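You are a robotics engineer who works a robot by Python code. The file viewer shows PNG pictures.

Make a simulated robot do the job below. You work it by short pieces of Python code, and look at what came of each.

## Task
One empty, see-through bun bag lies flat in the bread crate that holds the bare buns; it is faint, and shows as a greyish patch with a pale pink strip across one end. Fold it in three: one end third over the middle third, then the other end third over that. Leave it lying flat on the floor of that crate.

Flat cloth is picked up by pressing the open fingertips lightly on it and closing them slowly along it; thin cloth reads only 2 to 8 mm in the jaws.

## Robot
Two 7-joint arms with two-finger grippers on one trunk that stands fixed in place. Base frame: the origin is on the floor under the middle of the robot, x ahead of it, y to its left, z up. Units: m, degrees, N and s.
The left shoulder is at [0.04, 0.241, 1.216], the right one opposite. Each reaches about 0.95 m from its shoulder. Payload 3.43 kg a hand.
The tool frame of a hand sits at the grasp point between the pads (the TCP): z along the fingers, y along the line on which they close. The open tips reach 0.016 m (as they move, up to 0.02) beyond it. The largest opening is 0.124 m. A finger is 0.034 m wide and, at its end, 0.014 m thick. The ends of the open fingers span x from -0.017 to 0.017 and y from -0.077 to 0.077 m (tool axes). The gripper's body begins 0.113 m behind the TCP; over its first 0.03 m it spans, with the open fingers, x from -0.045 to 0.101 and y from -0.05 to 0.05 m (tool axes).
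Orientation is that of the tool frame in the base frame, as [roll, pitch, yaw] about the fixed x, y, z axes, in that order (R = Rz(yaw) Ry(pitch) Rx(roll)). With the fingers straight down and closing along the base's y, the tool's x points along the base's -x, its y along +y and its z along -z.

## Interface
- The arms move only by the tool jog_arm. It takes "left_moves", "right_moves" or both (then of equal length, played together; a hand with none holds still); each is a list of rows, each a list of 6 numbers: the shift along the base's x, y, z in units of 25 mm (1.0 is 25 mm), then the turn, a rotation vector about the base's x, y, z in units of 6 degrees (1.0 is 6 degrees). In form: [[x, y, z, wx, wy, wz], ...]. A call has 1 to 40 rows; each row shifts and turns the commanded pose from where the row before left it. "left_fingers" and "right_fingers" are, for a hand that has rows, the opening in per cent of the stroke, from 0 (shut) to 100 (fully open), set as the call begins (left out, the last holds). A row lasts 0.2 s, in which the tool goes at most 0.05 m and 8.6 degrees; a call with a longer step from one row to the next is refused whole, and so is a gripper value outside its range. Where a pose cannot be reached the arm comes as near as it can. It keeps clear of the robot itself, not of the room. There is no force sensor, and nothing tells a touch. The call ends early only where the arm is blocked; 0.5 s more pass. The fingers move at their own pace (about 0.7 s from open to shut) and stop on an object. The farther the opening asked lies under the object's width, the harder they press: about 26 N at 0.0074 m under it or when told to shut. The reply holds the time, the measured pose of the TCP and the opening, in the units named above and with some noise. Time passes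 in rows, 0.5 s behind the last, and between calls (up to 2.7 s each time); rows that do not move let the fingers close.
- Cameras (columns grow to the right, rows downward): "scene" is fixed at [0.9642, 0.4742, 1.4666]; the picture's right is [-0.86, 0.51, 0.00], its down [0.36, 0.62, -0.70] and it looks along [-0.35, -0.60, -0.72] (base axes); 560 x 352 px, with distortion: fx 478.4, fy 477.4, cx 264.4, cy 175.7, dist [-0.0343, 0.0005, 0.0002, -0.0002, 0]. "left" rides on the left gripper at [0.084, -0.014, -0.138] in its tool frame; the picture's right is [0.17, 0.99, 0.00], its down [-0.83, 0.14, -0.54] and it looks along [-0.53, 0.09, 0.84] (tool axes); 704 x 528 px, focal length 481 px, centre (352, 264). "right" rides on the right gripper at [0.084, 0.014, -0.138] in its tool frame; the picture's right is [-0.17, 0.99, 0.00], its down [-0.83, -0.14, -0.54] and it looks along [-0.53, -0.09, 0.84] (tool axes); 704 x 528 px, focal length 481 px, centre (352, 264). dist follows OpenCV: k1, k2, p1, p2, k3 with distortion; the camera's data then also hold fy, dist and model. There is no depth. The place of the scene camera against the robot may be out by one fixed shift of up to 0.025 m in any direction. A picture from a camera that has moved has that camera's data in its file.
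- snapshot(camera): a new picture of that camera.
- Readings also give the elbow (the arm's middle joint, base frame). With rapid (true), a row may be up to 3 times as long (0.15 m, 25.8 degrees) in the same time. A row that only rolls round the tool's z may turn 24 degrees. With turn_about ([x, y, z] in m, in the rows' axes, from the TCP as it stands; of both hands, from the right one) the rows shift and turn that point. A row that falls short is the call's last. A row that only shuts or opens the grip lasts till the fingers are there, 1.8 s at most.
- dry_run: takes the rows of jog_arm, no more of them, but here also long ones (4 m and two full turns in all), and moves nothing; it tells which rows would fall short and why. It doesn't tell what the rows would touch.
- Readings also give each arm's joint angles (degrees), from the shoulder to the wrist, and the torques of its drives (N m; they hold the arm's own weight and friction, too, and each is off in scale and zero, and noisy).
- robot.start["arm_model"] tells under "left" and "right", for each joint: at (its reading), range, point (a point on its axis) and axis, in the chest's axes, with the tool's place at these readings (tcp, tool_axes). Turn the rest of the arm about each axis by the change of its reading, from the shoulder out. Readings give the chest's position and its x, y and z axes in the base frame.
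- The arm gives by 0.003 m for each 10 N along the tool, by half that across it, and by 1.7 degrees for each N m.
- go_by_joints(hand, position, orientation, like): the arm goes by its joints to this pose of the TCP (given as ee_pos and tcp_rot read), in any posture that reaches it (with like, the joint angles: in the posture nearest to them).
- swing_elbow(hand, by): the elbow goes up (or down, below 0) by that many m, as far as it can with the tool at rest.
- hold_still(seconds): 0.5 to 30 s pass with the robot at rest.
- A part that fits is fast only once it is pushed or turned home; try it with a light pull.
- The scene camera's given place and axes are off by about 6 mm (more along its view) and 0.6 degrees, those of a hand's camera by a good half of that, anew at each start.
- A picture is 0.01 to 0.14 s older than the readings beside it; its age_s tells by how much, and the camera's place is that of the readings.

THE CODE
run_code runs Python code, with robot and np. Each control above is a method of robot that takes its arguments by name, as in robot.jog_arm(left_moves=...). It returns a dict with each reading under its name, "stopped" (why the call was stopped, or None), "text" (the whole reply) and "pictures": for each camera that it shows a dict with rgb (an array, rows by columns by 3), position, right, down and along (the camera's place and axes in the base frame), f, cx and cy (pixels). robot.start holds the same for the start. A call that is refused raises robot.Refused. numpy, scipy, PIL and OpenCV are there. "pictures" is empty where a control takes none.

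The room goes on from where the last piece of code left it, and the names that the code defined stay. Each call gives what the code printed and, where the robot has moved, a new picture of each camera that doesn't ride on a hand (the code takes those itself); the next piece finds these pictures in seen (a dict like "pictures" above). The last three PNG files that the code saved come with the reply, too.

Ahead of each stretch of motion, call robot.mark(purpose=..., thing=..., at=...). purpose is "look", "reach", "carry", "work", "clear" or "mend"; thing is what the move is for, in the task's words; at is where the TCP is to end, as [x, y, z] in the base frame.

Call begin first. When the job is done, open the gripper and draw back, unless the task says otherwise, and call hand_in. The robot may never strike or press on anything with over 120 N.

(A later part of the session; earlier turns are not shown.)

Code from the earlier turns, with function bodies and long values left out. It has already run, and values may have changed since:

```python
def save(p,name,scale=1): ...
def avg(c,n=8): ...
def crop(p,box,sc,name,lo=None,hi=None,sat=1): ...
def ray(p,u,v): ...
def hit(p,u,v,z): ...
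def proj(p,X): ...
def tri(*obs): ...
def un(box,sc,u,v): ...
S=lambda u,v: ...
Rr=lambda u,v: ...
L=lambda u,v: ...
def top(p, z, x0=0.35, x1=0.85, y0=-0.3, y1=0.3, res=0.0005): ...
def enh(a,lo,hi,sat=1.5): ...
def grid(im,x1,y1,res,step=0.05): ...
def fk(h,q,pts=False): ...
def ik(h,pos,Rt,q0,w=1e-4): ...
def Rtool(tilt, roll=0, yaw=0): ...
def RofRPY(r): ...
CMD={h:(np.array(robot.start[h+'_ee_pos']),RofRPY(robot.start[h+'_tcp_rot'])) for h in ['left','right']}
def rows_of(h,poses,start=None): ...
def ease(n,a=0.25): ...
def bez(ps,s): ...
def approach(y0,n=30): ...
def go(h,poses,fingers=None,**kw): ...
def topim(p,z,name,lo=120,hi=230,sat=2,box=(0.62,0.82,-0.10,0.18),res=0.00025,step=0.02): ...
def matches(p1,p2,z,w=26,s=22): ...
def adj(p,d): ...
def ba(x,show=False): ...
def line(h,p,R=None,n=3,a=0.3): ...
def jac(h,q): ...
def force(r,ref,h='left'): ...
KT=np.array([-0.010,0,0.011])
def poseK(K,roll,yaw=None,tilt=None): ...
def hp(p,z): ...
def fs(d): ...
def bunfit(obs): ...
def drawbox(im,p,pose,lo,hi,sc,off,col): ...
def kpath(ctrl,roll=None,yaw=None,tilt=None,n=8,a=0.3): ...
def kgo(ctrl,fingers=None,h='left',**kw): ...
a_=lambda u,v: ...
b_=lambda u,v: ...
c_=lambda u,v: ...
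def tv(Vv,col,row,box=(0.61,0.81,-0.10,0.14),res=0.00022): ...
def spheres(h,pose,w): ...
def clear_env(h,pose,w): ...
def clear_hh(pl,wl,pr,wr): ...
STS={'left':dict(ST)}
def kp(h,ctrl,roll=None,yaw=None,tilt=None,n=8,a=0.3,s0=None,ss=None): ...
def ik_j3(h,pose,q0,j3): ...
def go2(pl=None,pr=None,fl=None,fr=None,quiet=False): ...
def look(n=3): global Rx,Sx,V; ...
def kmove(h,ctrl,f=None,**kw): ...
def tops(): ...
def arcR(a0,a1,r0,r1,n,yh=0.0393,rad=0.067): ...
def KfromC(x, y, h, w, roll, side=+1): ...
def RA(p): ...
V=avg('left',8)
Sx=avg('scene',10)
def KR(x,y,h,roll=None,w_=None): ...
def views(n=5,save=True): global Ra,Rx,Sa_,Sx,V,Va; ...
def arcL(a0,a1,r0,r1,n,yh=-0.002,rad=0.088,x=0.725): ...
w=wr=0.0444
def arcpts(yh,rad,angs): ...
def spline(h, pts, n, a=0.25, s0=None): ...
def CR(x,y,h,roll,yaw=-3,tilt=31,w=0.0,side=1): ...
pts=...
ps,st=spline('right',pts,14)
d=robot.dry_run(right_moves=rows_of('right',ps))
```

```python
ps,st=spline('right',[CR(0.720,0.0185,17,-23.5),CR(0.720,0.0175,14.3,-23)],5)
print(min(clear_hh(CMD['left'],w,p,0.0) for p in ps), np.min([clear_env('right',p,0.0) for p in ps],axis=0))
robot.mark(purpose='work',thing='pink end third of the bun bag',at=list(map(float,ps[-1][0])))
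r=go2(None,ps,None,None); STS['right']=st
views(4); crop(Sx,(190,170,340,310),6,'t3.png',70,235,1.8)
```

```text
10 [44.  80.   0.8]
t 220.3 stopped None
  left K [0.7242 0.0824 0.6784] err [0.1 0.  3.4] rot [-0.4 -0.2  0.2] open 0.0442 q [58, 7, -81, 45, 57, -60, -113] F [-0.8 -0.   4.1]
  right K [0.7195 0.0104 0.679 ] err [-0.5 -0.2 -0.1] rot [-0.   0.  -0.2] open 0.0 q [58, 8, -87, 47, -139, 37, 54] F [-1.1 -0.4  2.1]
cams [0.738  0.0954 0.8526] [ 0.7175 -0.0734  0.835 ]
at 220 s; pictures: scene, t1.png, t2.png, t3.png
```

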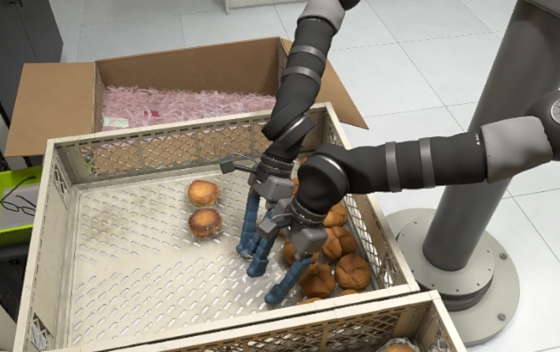

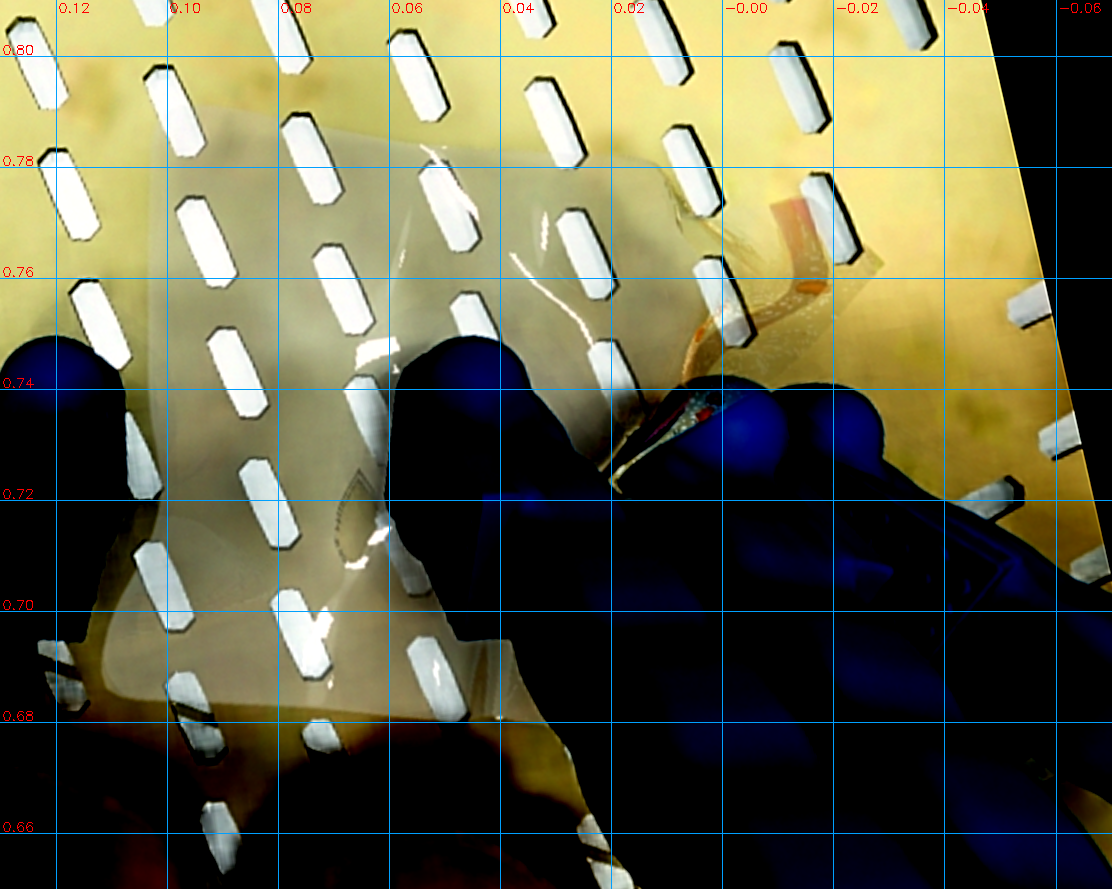

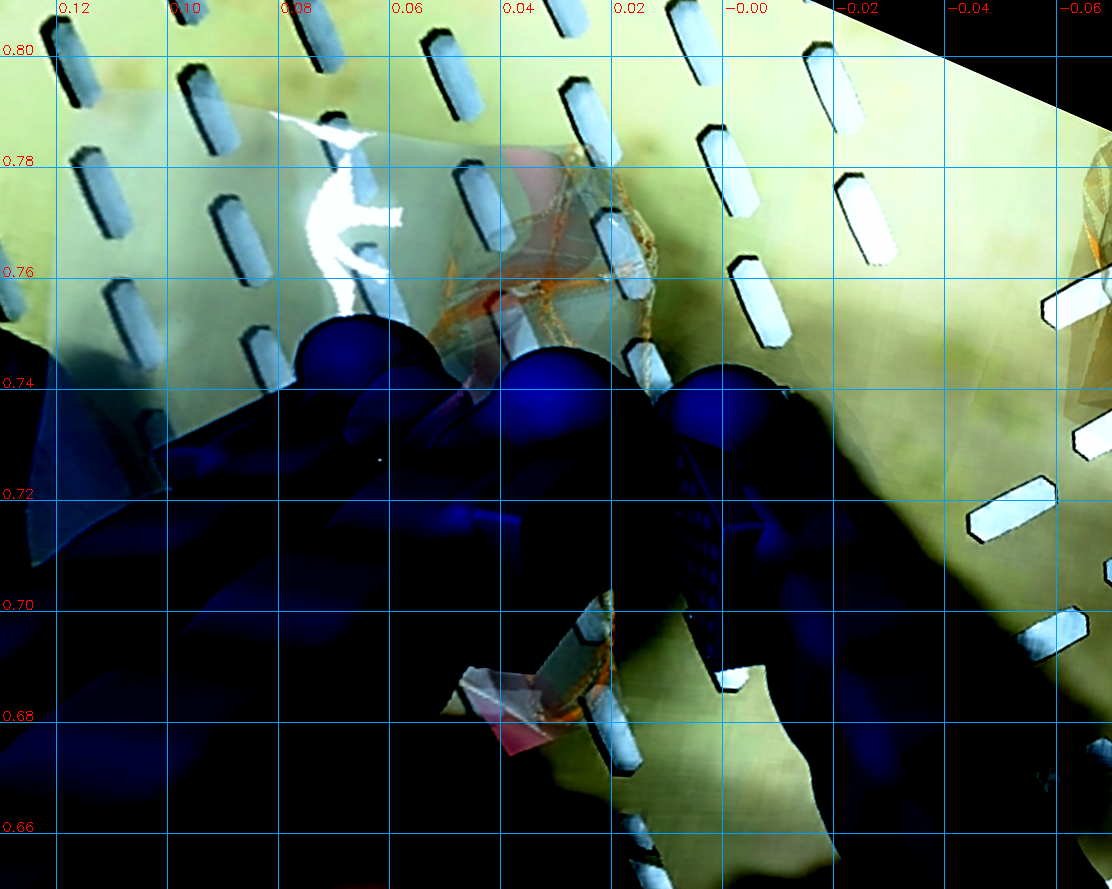

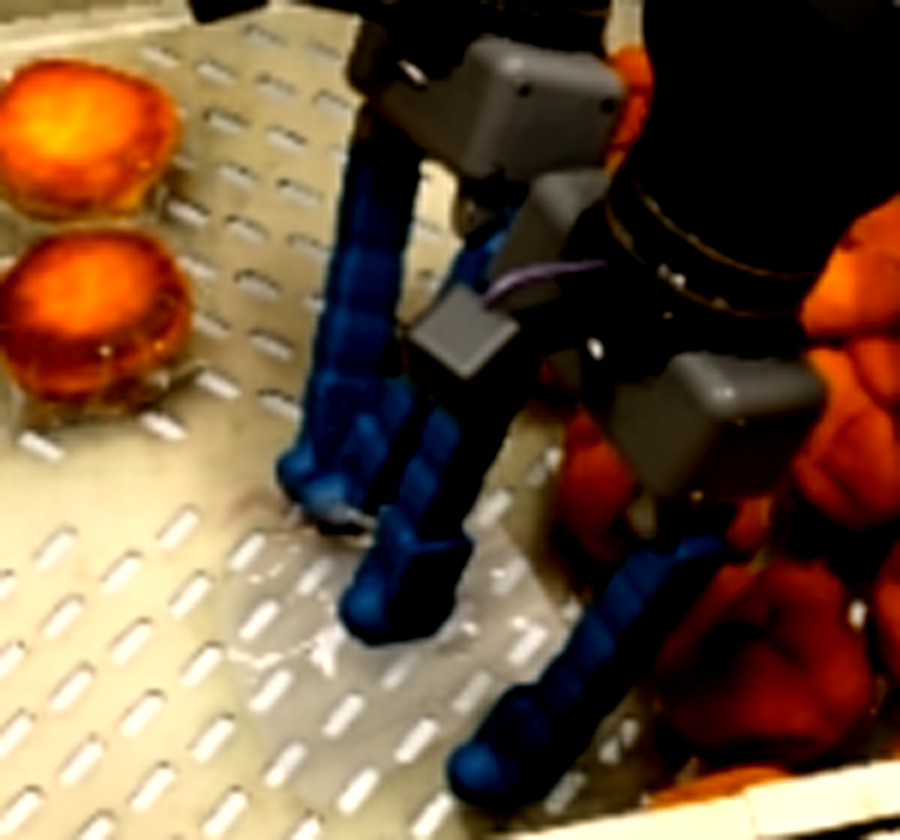

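```python
ps,st=spline('right',[CR(0.720,0.008,19,-23.5),CR(0.724,-0.006,28,-24),CR(0.732,-0.014,34,-24)],7)
print(min(clear_hh(CMD['left'],w,p,0.0) for p in ps), np.min([clear_env('right',p,0.0) for p in ps],axis=0))
robot.mark(purpose='reach',thing='pink end third of the bun bag',at=list(map(float,ps[-1][0])))
r=go2(None,ps,None,None); STS['right']=st
views(4); crop(Sx,(190,170,340,310),6,'t3.png',70,235,1.8)
```

```text
13 [27.  81.   1.7]
t 222.0 stopped None
  left K [0.7242 0.0824 0.6784] err [0.1 0.  3.4] rot [-0.4 -0.2  0.2] open 0.0444 q [58, 7, -81, 45, 57, -60, -113] F [-1.3  0.1  4.2]
  right K [ 0.7332 -0.0199  0.6971] err [ 1.2  0.9 -1.6] rot [ 0.1 -0.1  0.1] open 0.0 q [59, 12, -85, 50, -134, 37, 49] F [ 1.3  1.8 -1.9]
cams [0.738  0.0954 0.8526] [ 0.7307 -0.1068  0.8535]
at 222 s; pictures: scene, t1.png, t2.png, t3.png
```

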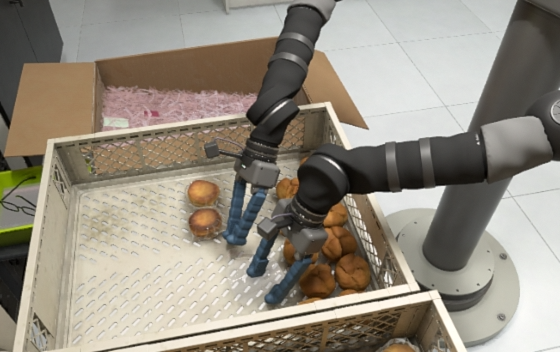

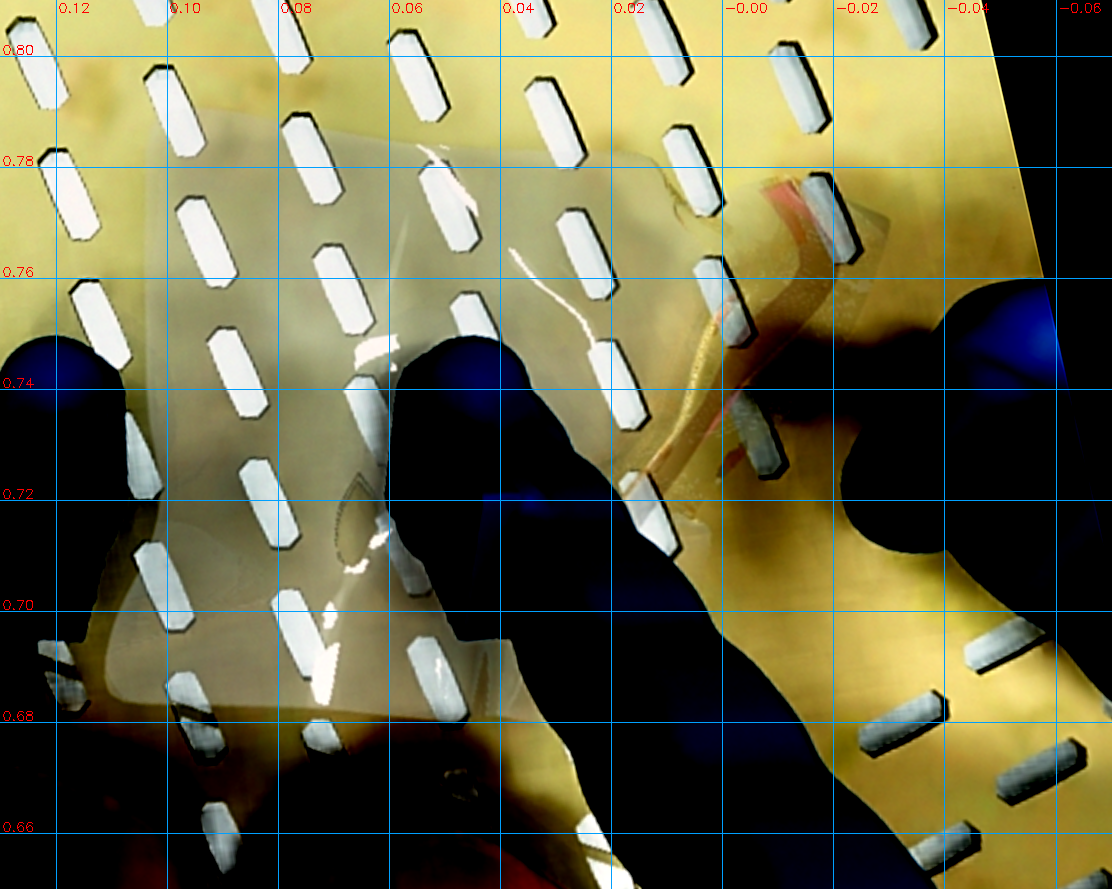

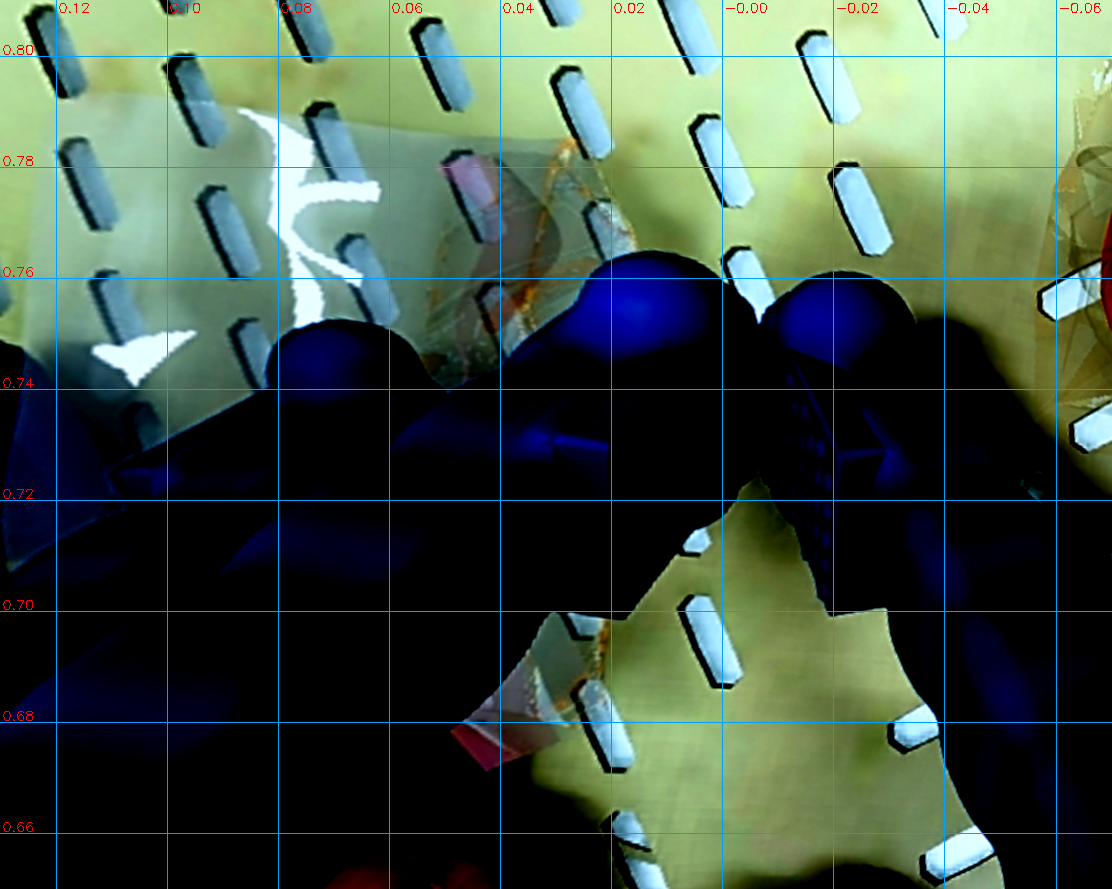

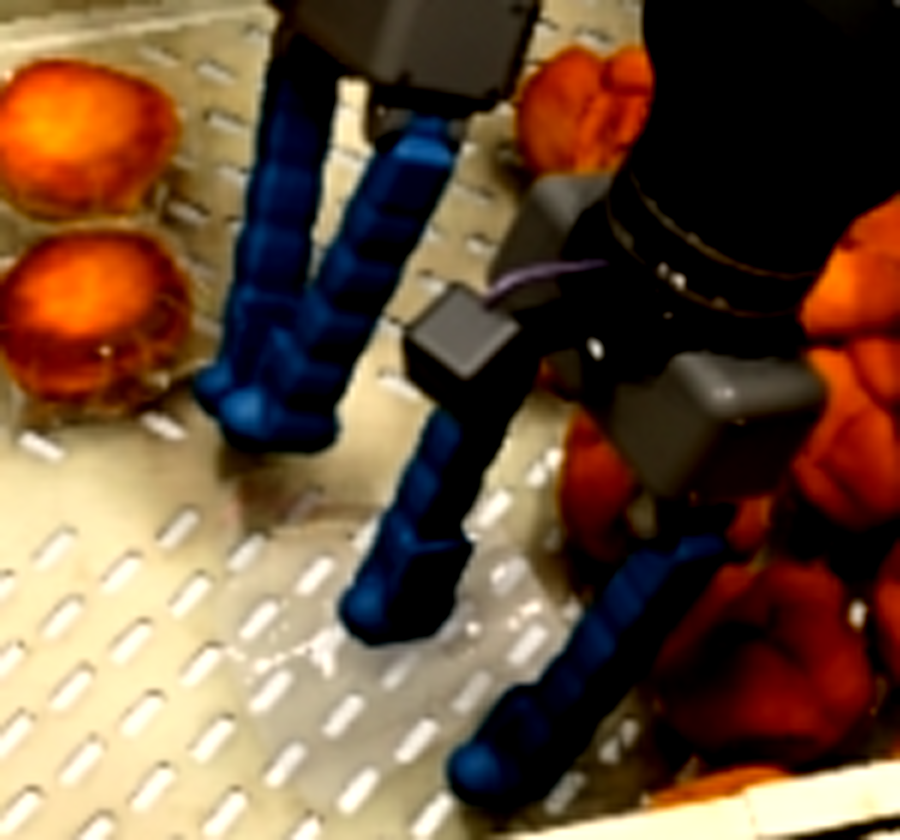

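```python
ps,st=spline('right',[CR(0.742,-0.008,32,-24),CR(0.746,0.006,32,-24),CR(0.746,0.016,31,-24),CR(0.746,0.024,28,-24)],10)
print(min(clear_hh(CMD['left'],w,p,0.0) for p in ps), np.min([clear_env('right',p,0.0) for p in ps],axis=0))
d=robot.dry_run(right_moves=rows_of('right',ps)); print(d['text'])
robot.mark(purpose='work',thing='pink end third of the bun bag',at=list(map(float,ps[-1][0])))
r=go2(None,ps,None,None); STS['right']=st
views(4); crop(Sx,(190,170,340,310),6,'t3.png',70,235,1.8)
```

```text
7 [ 27.  106.   14.2]
every row is in reach
t 224.6 stopped None
  left K [0.7242 0.0824 0.6784] err [0.1 0.  3.4] rot [-0.4 -0.2  0.2] open 0.044 q [58, 7, -81, 45, 57, -60, -113] F [-1.   0.4  4.4]
  right K [0.7459 0.0186 0.6923] err [-0.1  1.4 -0.4] rot [ 0. -0. -0.] open 0.0 q [59, 3, -84, 37, -129, 35, 43] F [ 0.4 -0.4  0. ]
cams [0.738  0.0954 0.8526] [ 0.744  -0.0685  0.8483]
at 225 s; pictures: scene, t1.png, t2.png, t3.png
```

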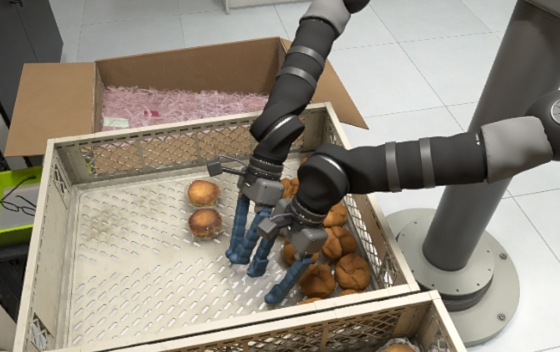

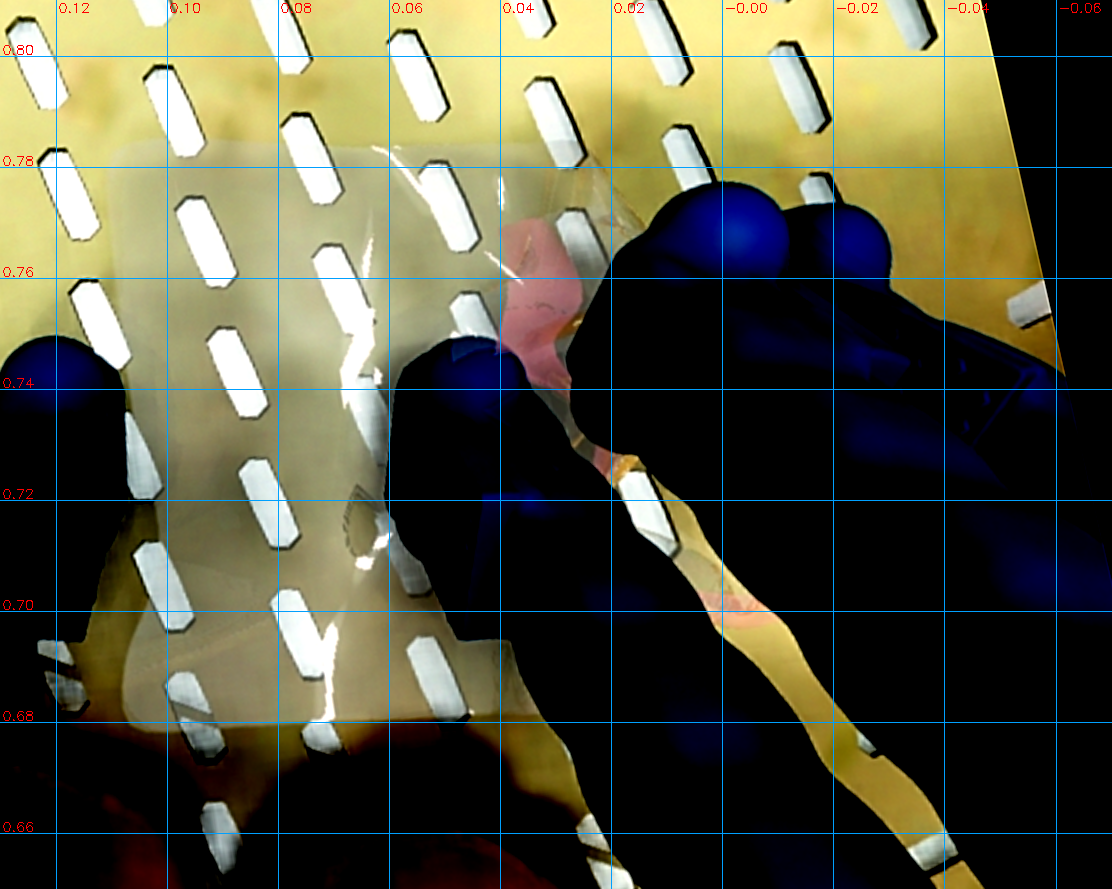

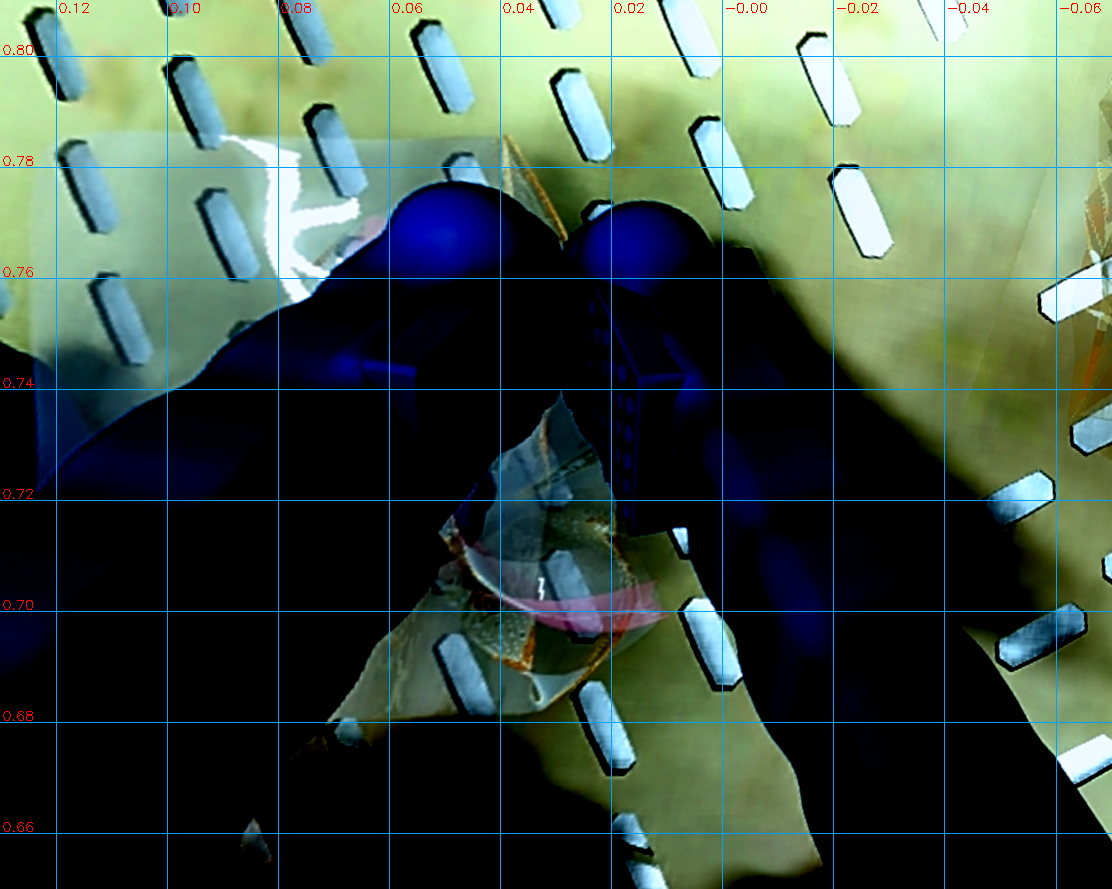

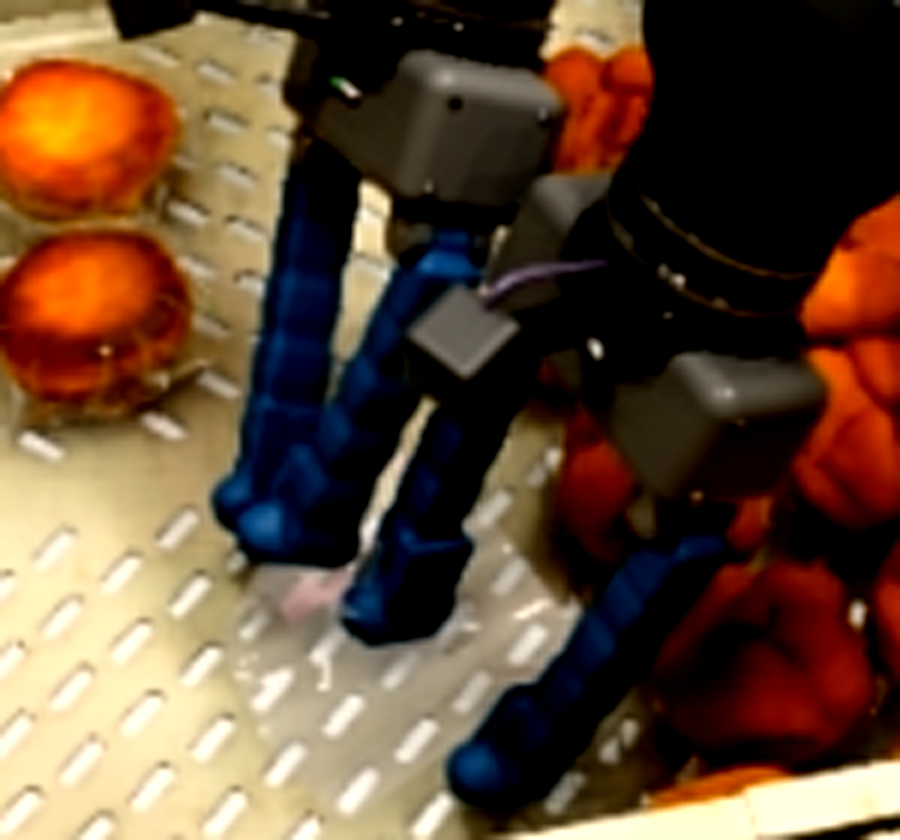

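```python
Rx=avg('right',8); V=avg('left',8)
crop(Rx,(240,260,460,440),5,'r.png',20,220,1.8); crop(V,(400,130,660,450),3.5,'l.png',40,230,1.8)
```

```text
at 225 s; pictures: r.png, l.png
```

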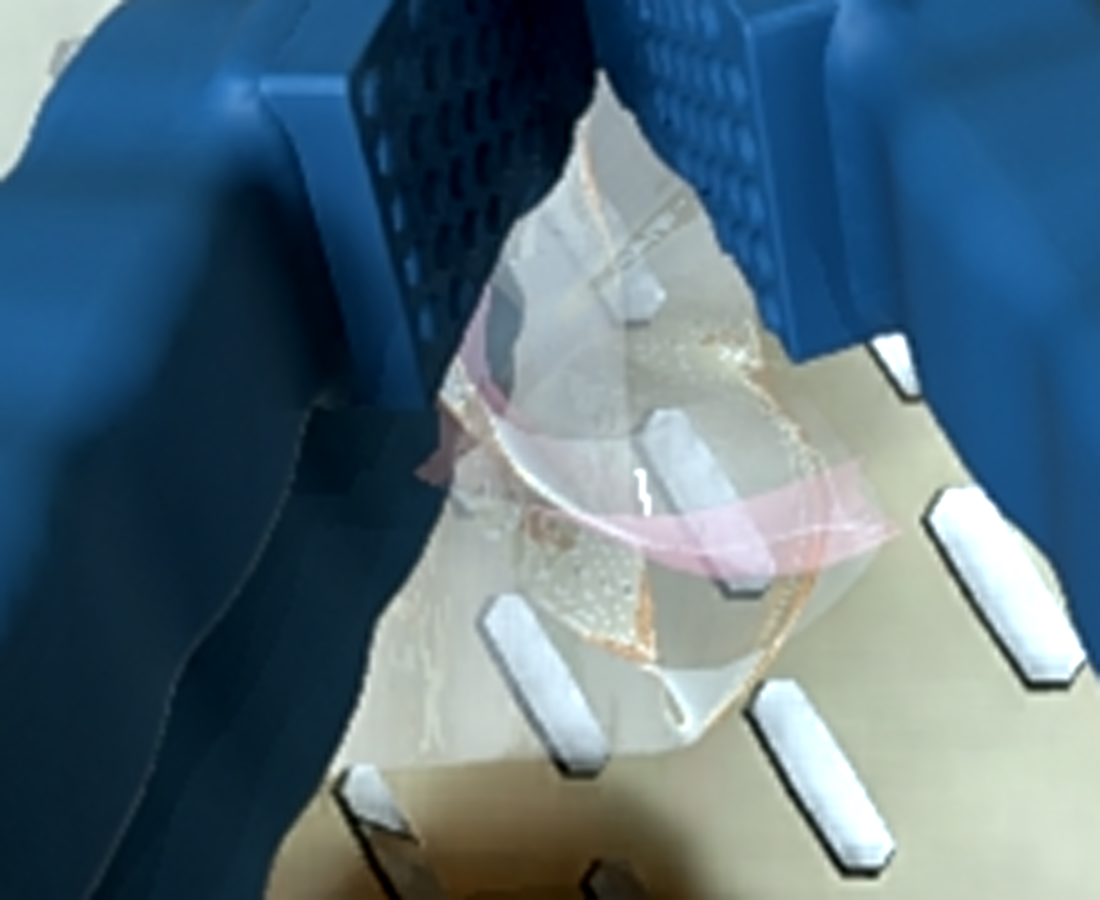

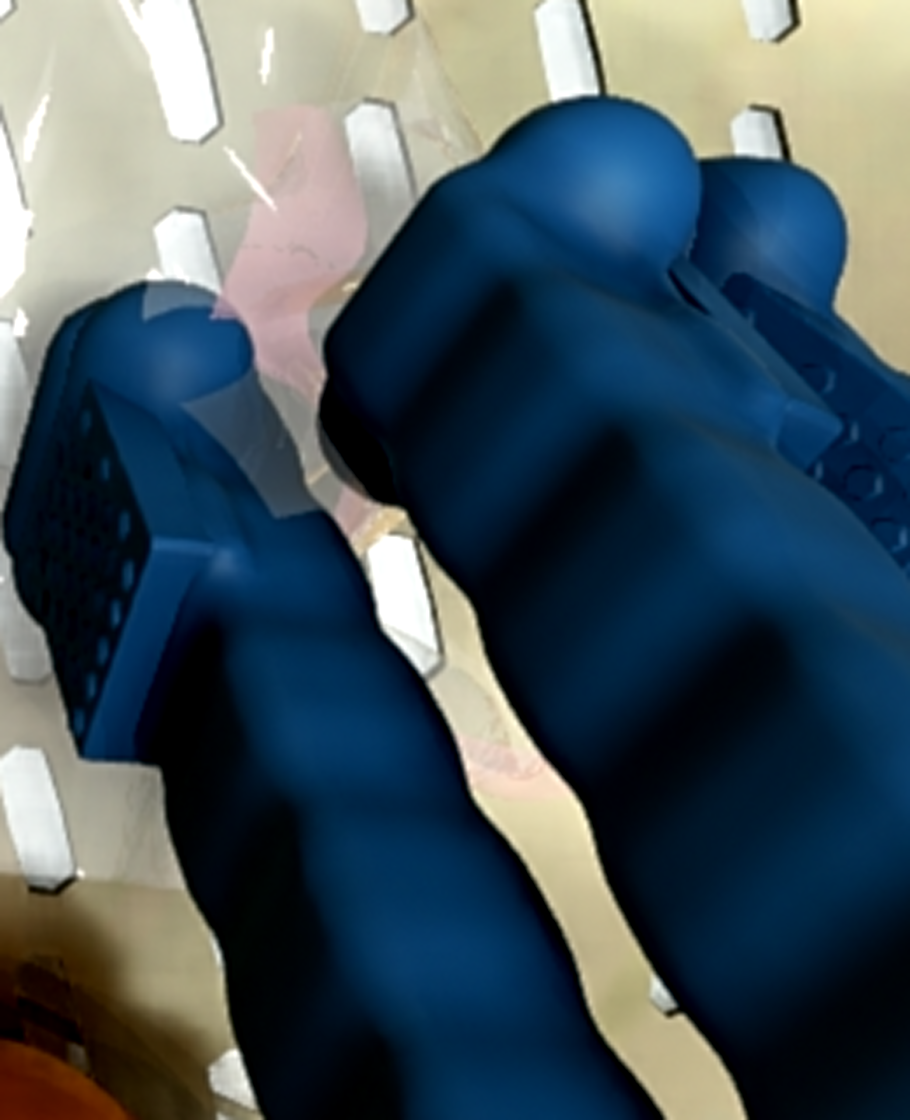

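```python
pl,sl=spline('left',[(0.724,0.0835,0.682,-0.8,0,28),(0.724,0.090,0.692,1,0,28),(0.724,0.100,0.700,4,0,28)],8)
pr,sr=spline('right',[CR(0.746,0.0255,26,-23.5),CR(0.745,0.029,21,-22)],8)
print(min(clear_hh(a,w,b,0.0) for a,b in zip(pl,pr)), np.min([clear_env('left',p,w) for p in pl],axis=0), np.min([clear_env('right',p,0.0) for p in pr],axis=0))
robot.mark(purpose='work',thing='pink end third of the bun bag',at=list(map(float,pr[-1][0])))
r=go2(pl,pr,None,None); STS['right']=sr; STS['left']=sl
views(4); crop(Rx,(200,200,480,440),4,'t3.png',20,220,1.8)
```

```text
7 [17.  44.   1.4] [ 53.  100.    7.8]
t 226.5 stopped None
  left K [0.7244 0.0984 0.7001] err [ 0.4 -1.6  0.1] rot [0.1 0.  0.2] open 0.0445 q [59, 14, -80, 54, 61, -60, -113] F [-1.2  0.3  0.7]
  right K [0.7443 0.0217 0.6856] err [-0.6 -0.3 -0.3] rot [ 0.   0.2 -0.1] open 0.0 q [60, 0, -85, 34, -129, 36, 42] F [ 0.8  0.1 -1.3]
cams [0.7404 0.1261 0.8743] [ 0.7438 -0.0583  0.844 ]
at 226 s; pictures: scene, t1.png, t2.png, t3.png
```

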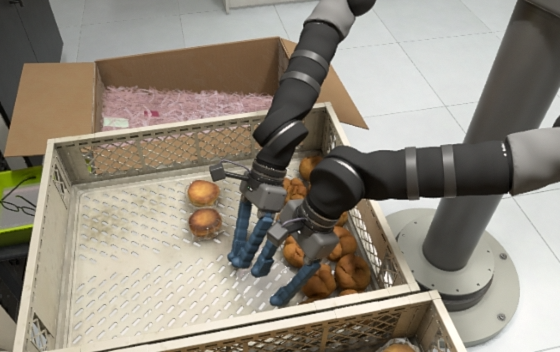

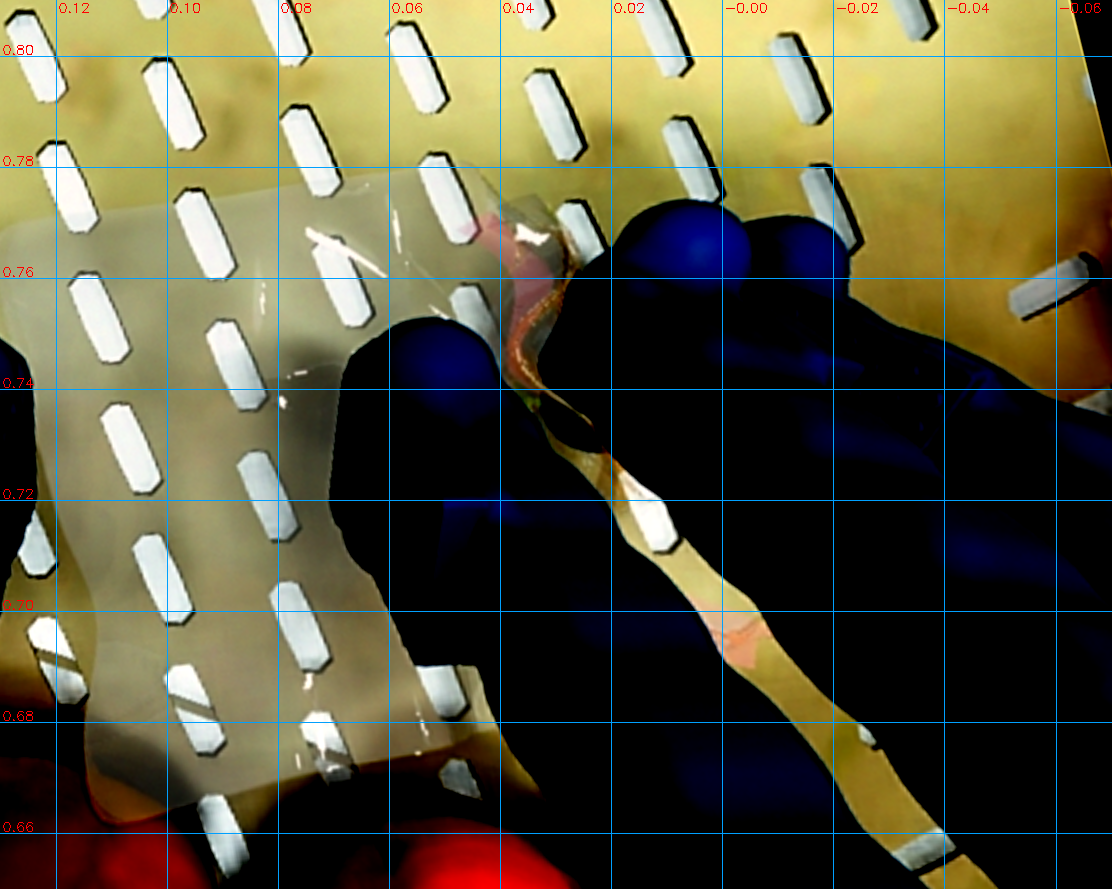

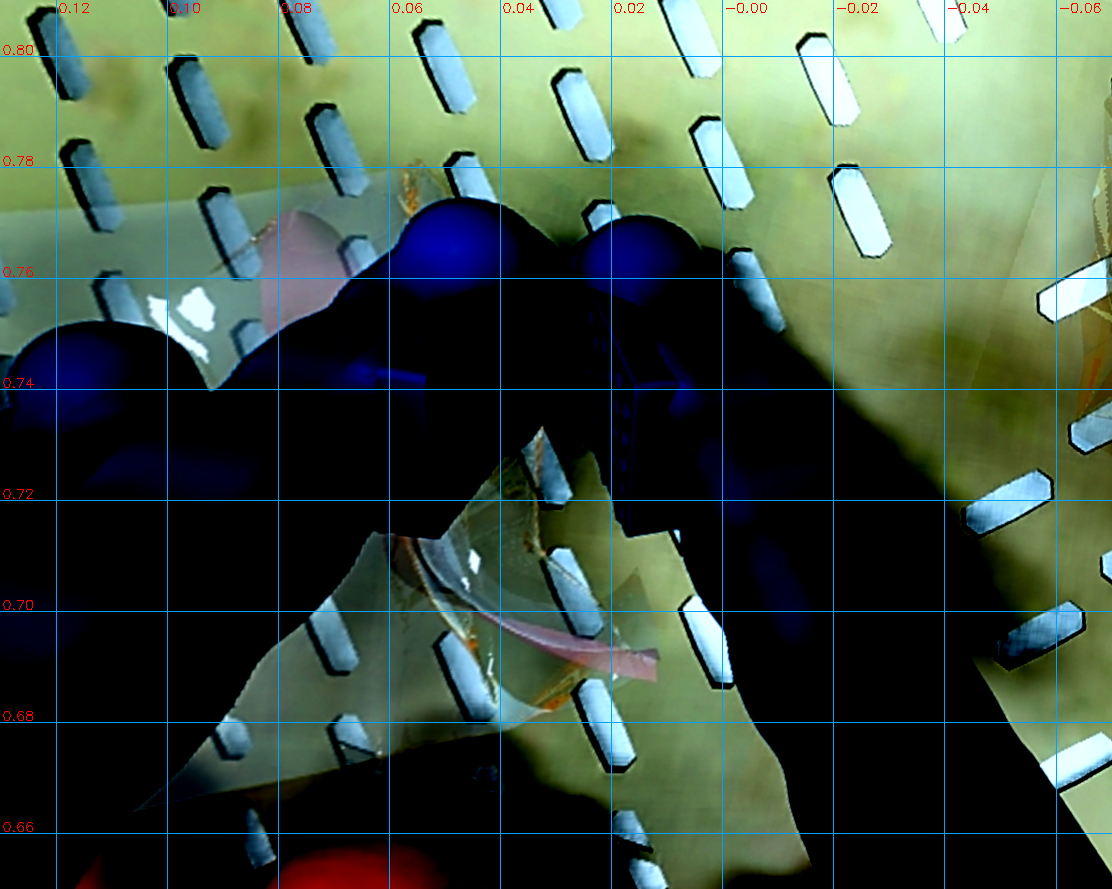

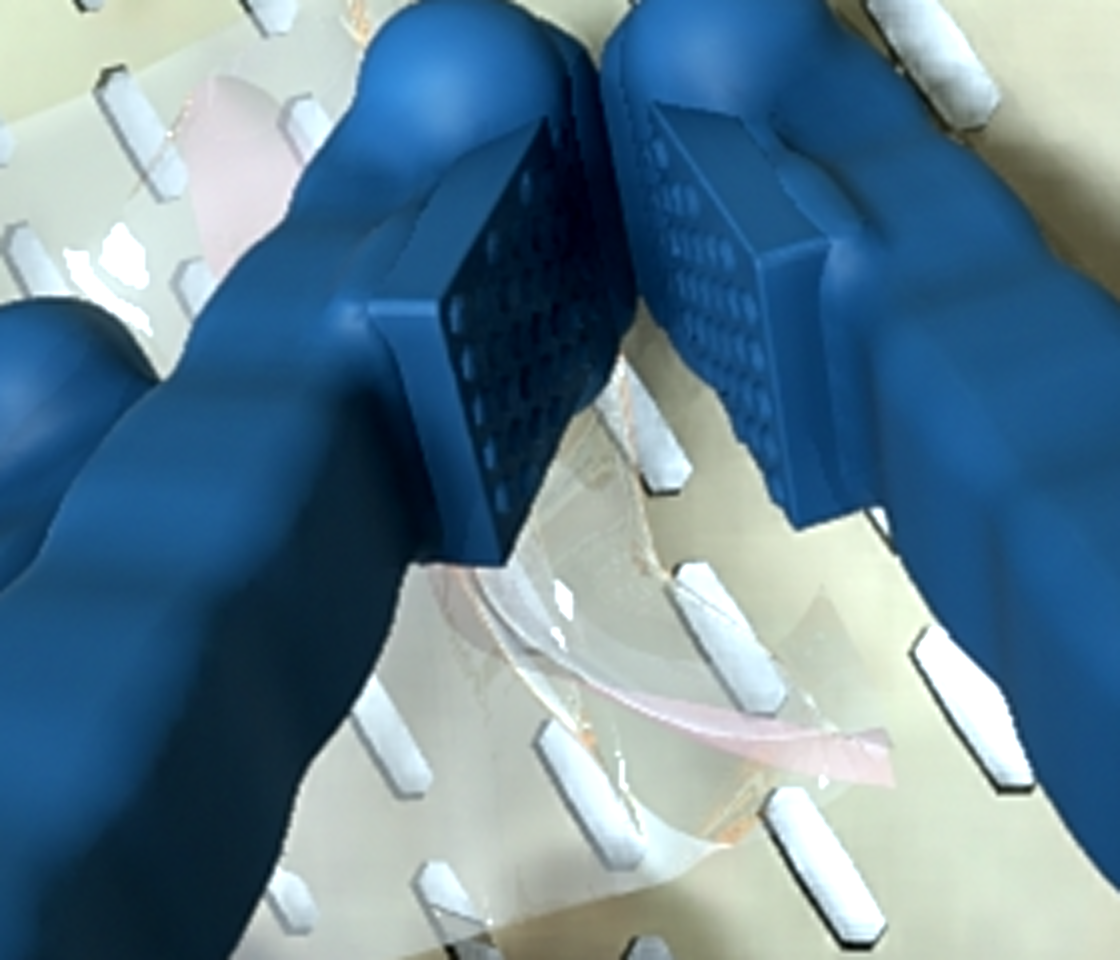

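```python
ps,st=spline('right',[CR(0.740,0.012,30,-22),CR(0.728,-0.020,48,-22),CR(0.720,-0.034,50,-22)],8)
print(min(clear_hh(CMD['left'],w,p,0.0) for p in ps), np.min([clear_env('right',p,0.0) for p in ps],axis=0))
robot.mark(purpose='mend',thing='pink end third of the bun bag',at=list(map(float,ps[-1][0])))
r=go2(None,ps,None,None); STS['right']=st
BX=(0.64,0.80,-0.04,0.16)
views(5)
```

```text
23 [ 26.  101.    9.3]
t 228.4 stopped None
  left K [0.7245 0.0989 0.6999] err [ 0.5 -1.1 -0.1] rot [0.  0.1 0.2] open 0.0445 q [59, 14, -80, 53, 61, -60, -113] F [-0.8 -0.1 -0.2]
  right K [ 0.7207 -0.0408  0.7138] err [ 0.8  0.2 -1.1] rot [ 0.   0.2 -0.1] open 0.0 q [62, 17, -89, 60, -138, 41, 55] F [ 0.4  1.6 -0.7]
cams [0.7419 0.1254 0.8743] [ 0.7187 -0.1207  0.8716]
at 228 s; pictures: scene, t1.png, t2.png, t3.png
```

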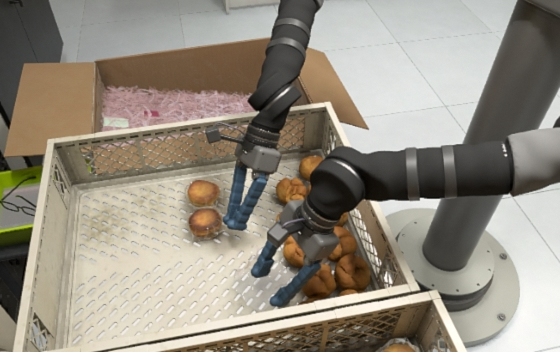

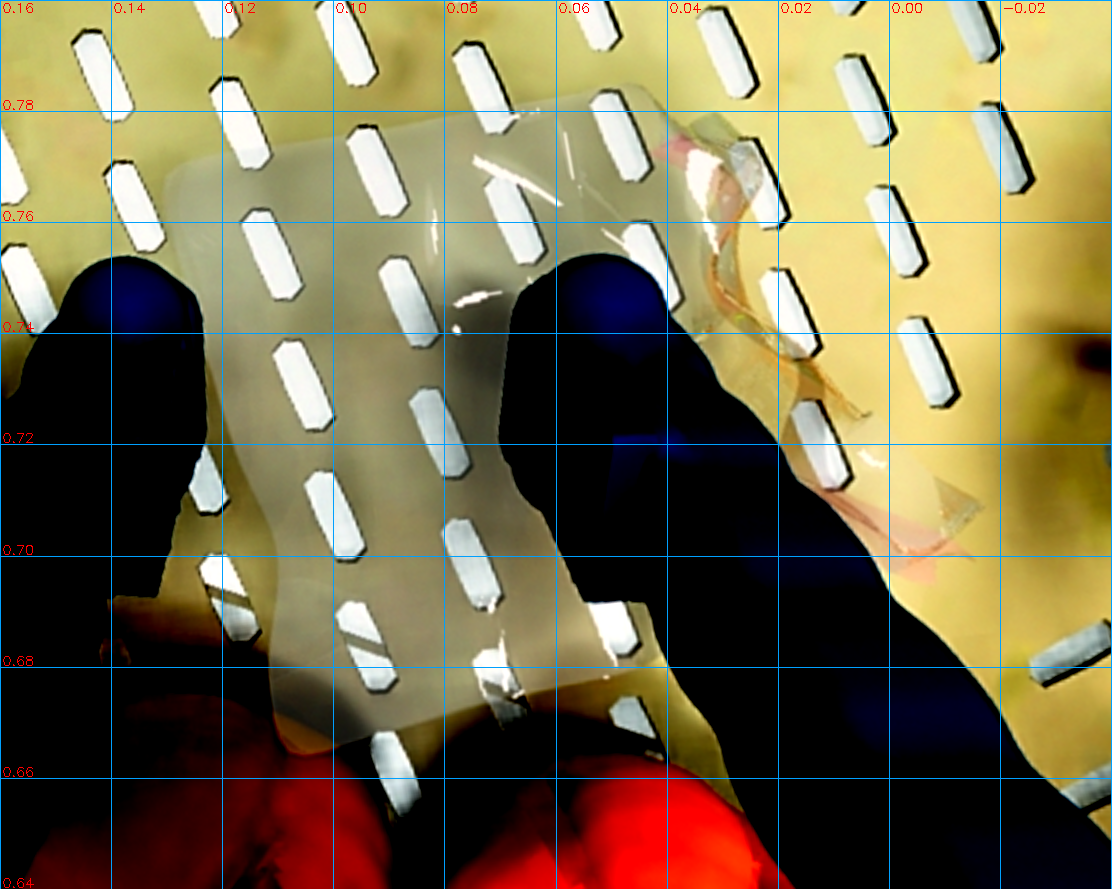

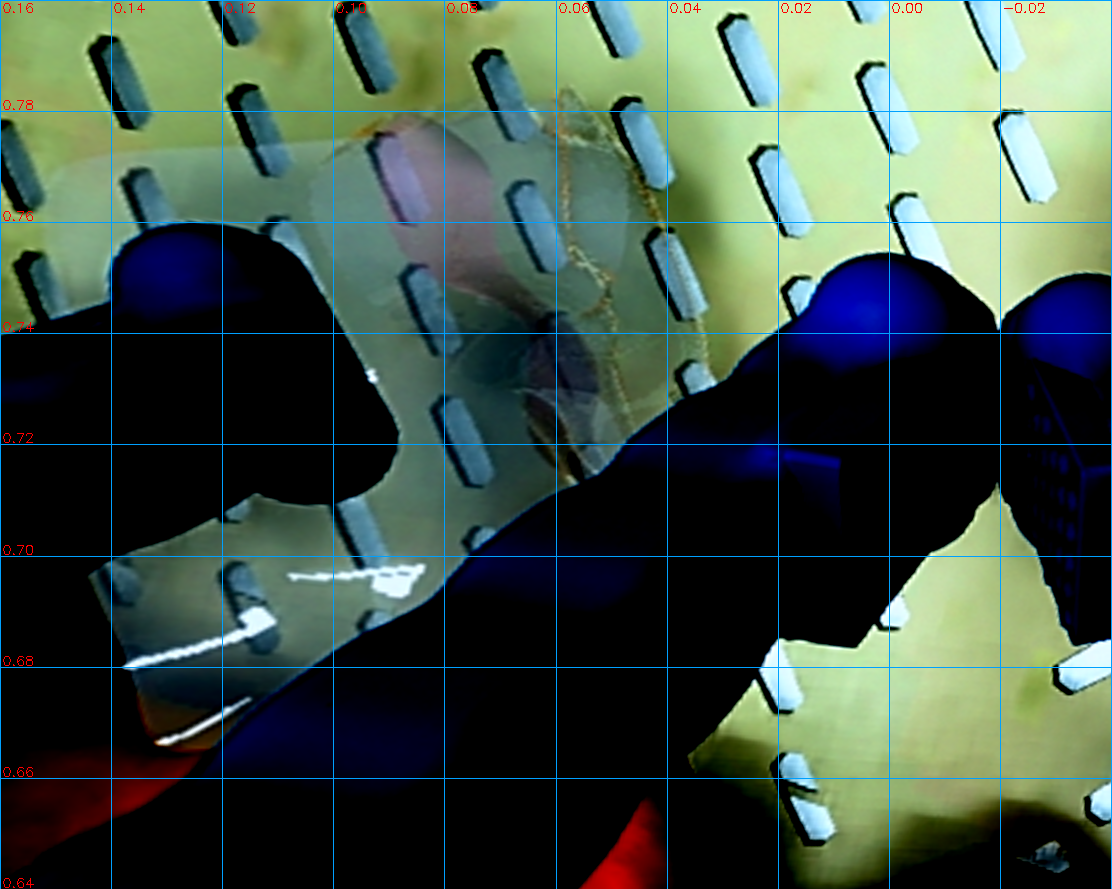

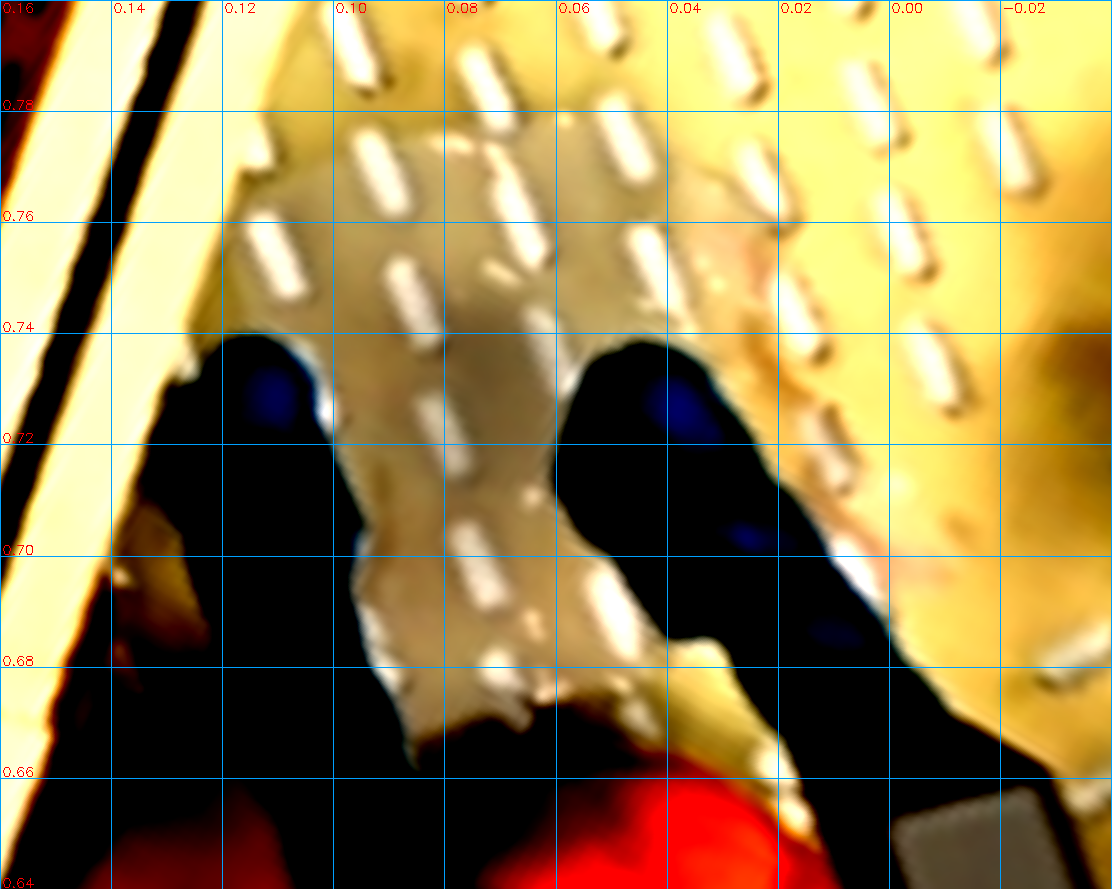

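```python
def CL(x,y,h,roll,yaw=0,tilt=28,w_=None,side=-1):
    w_=w if w_ is None else w_
    k=KfromC(x,y,h/1000,w_,roll,side); d=k[1]-y; a=np.radians(yaw)
    return (x-d*np.sin(a),y+d*np.cos(a),k[2],roll,yaw,tilt)
print(CL(0.724,0.053,4.9,-0.8))
p1,s1=spline('left',[CL(0.731,0.0785,22,1,1),CL(0.732,0.079,11,-0.8,1),CL(0.732,0.079,5.3,-0.8,1)],7)
p2,s2=spline('left',[CL(0.739,0.050,5.3,-0.8,-11)],9,s0=s1)
ps=p1+[p1[-1]]+p2
print(min(clear_hh(p,w,CMD['right'],0.0) for p in ps), np.min([clear_env('left',p,w) for p in ps],axis=0))
d=robot.dry_run(left_moves=rows_of('left',ps)); print(d['text'])
```

```text
(np.float64(0.724), np.float64(0.08269710496307633), np.float64(0.6758146767560727), -0.8, 0, 28)
60 [ 7. 34.  1.]
every row is in reach
at 228 s; pictures: scene
```

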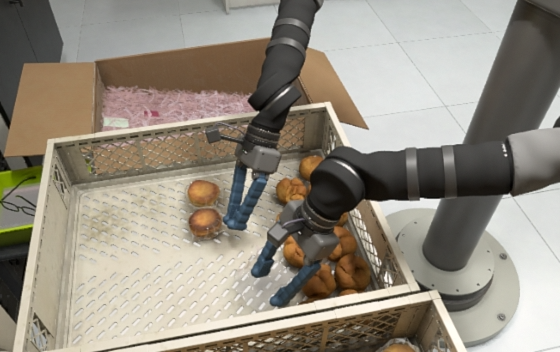

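```python
robot.mark(purpose='mend',thing='bun bag',at=list(map(float,ps[-1][0])))
r=go2(ps,None,None,None,True); STS['left']=s2
BX=(0.65,0.81,-0.07,0.13)
views(5)
```

```text
t 232.0 stopped None
  left K [0.7436 0.0794 0.6786] err [-1.   0.3  2.4] rot [-0.2  0.2 -0. ] open 0.0438 q [60, 4, -80, 35, 65, -52, -137] F [-2.9  1.4  4.7]
cams [0.7626 0.0884 0.853 ] [ 0.7188 -0.1206  0.8715]
at 232 s; pictures: scene, t1.png, t2.png, t3.png
```

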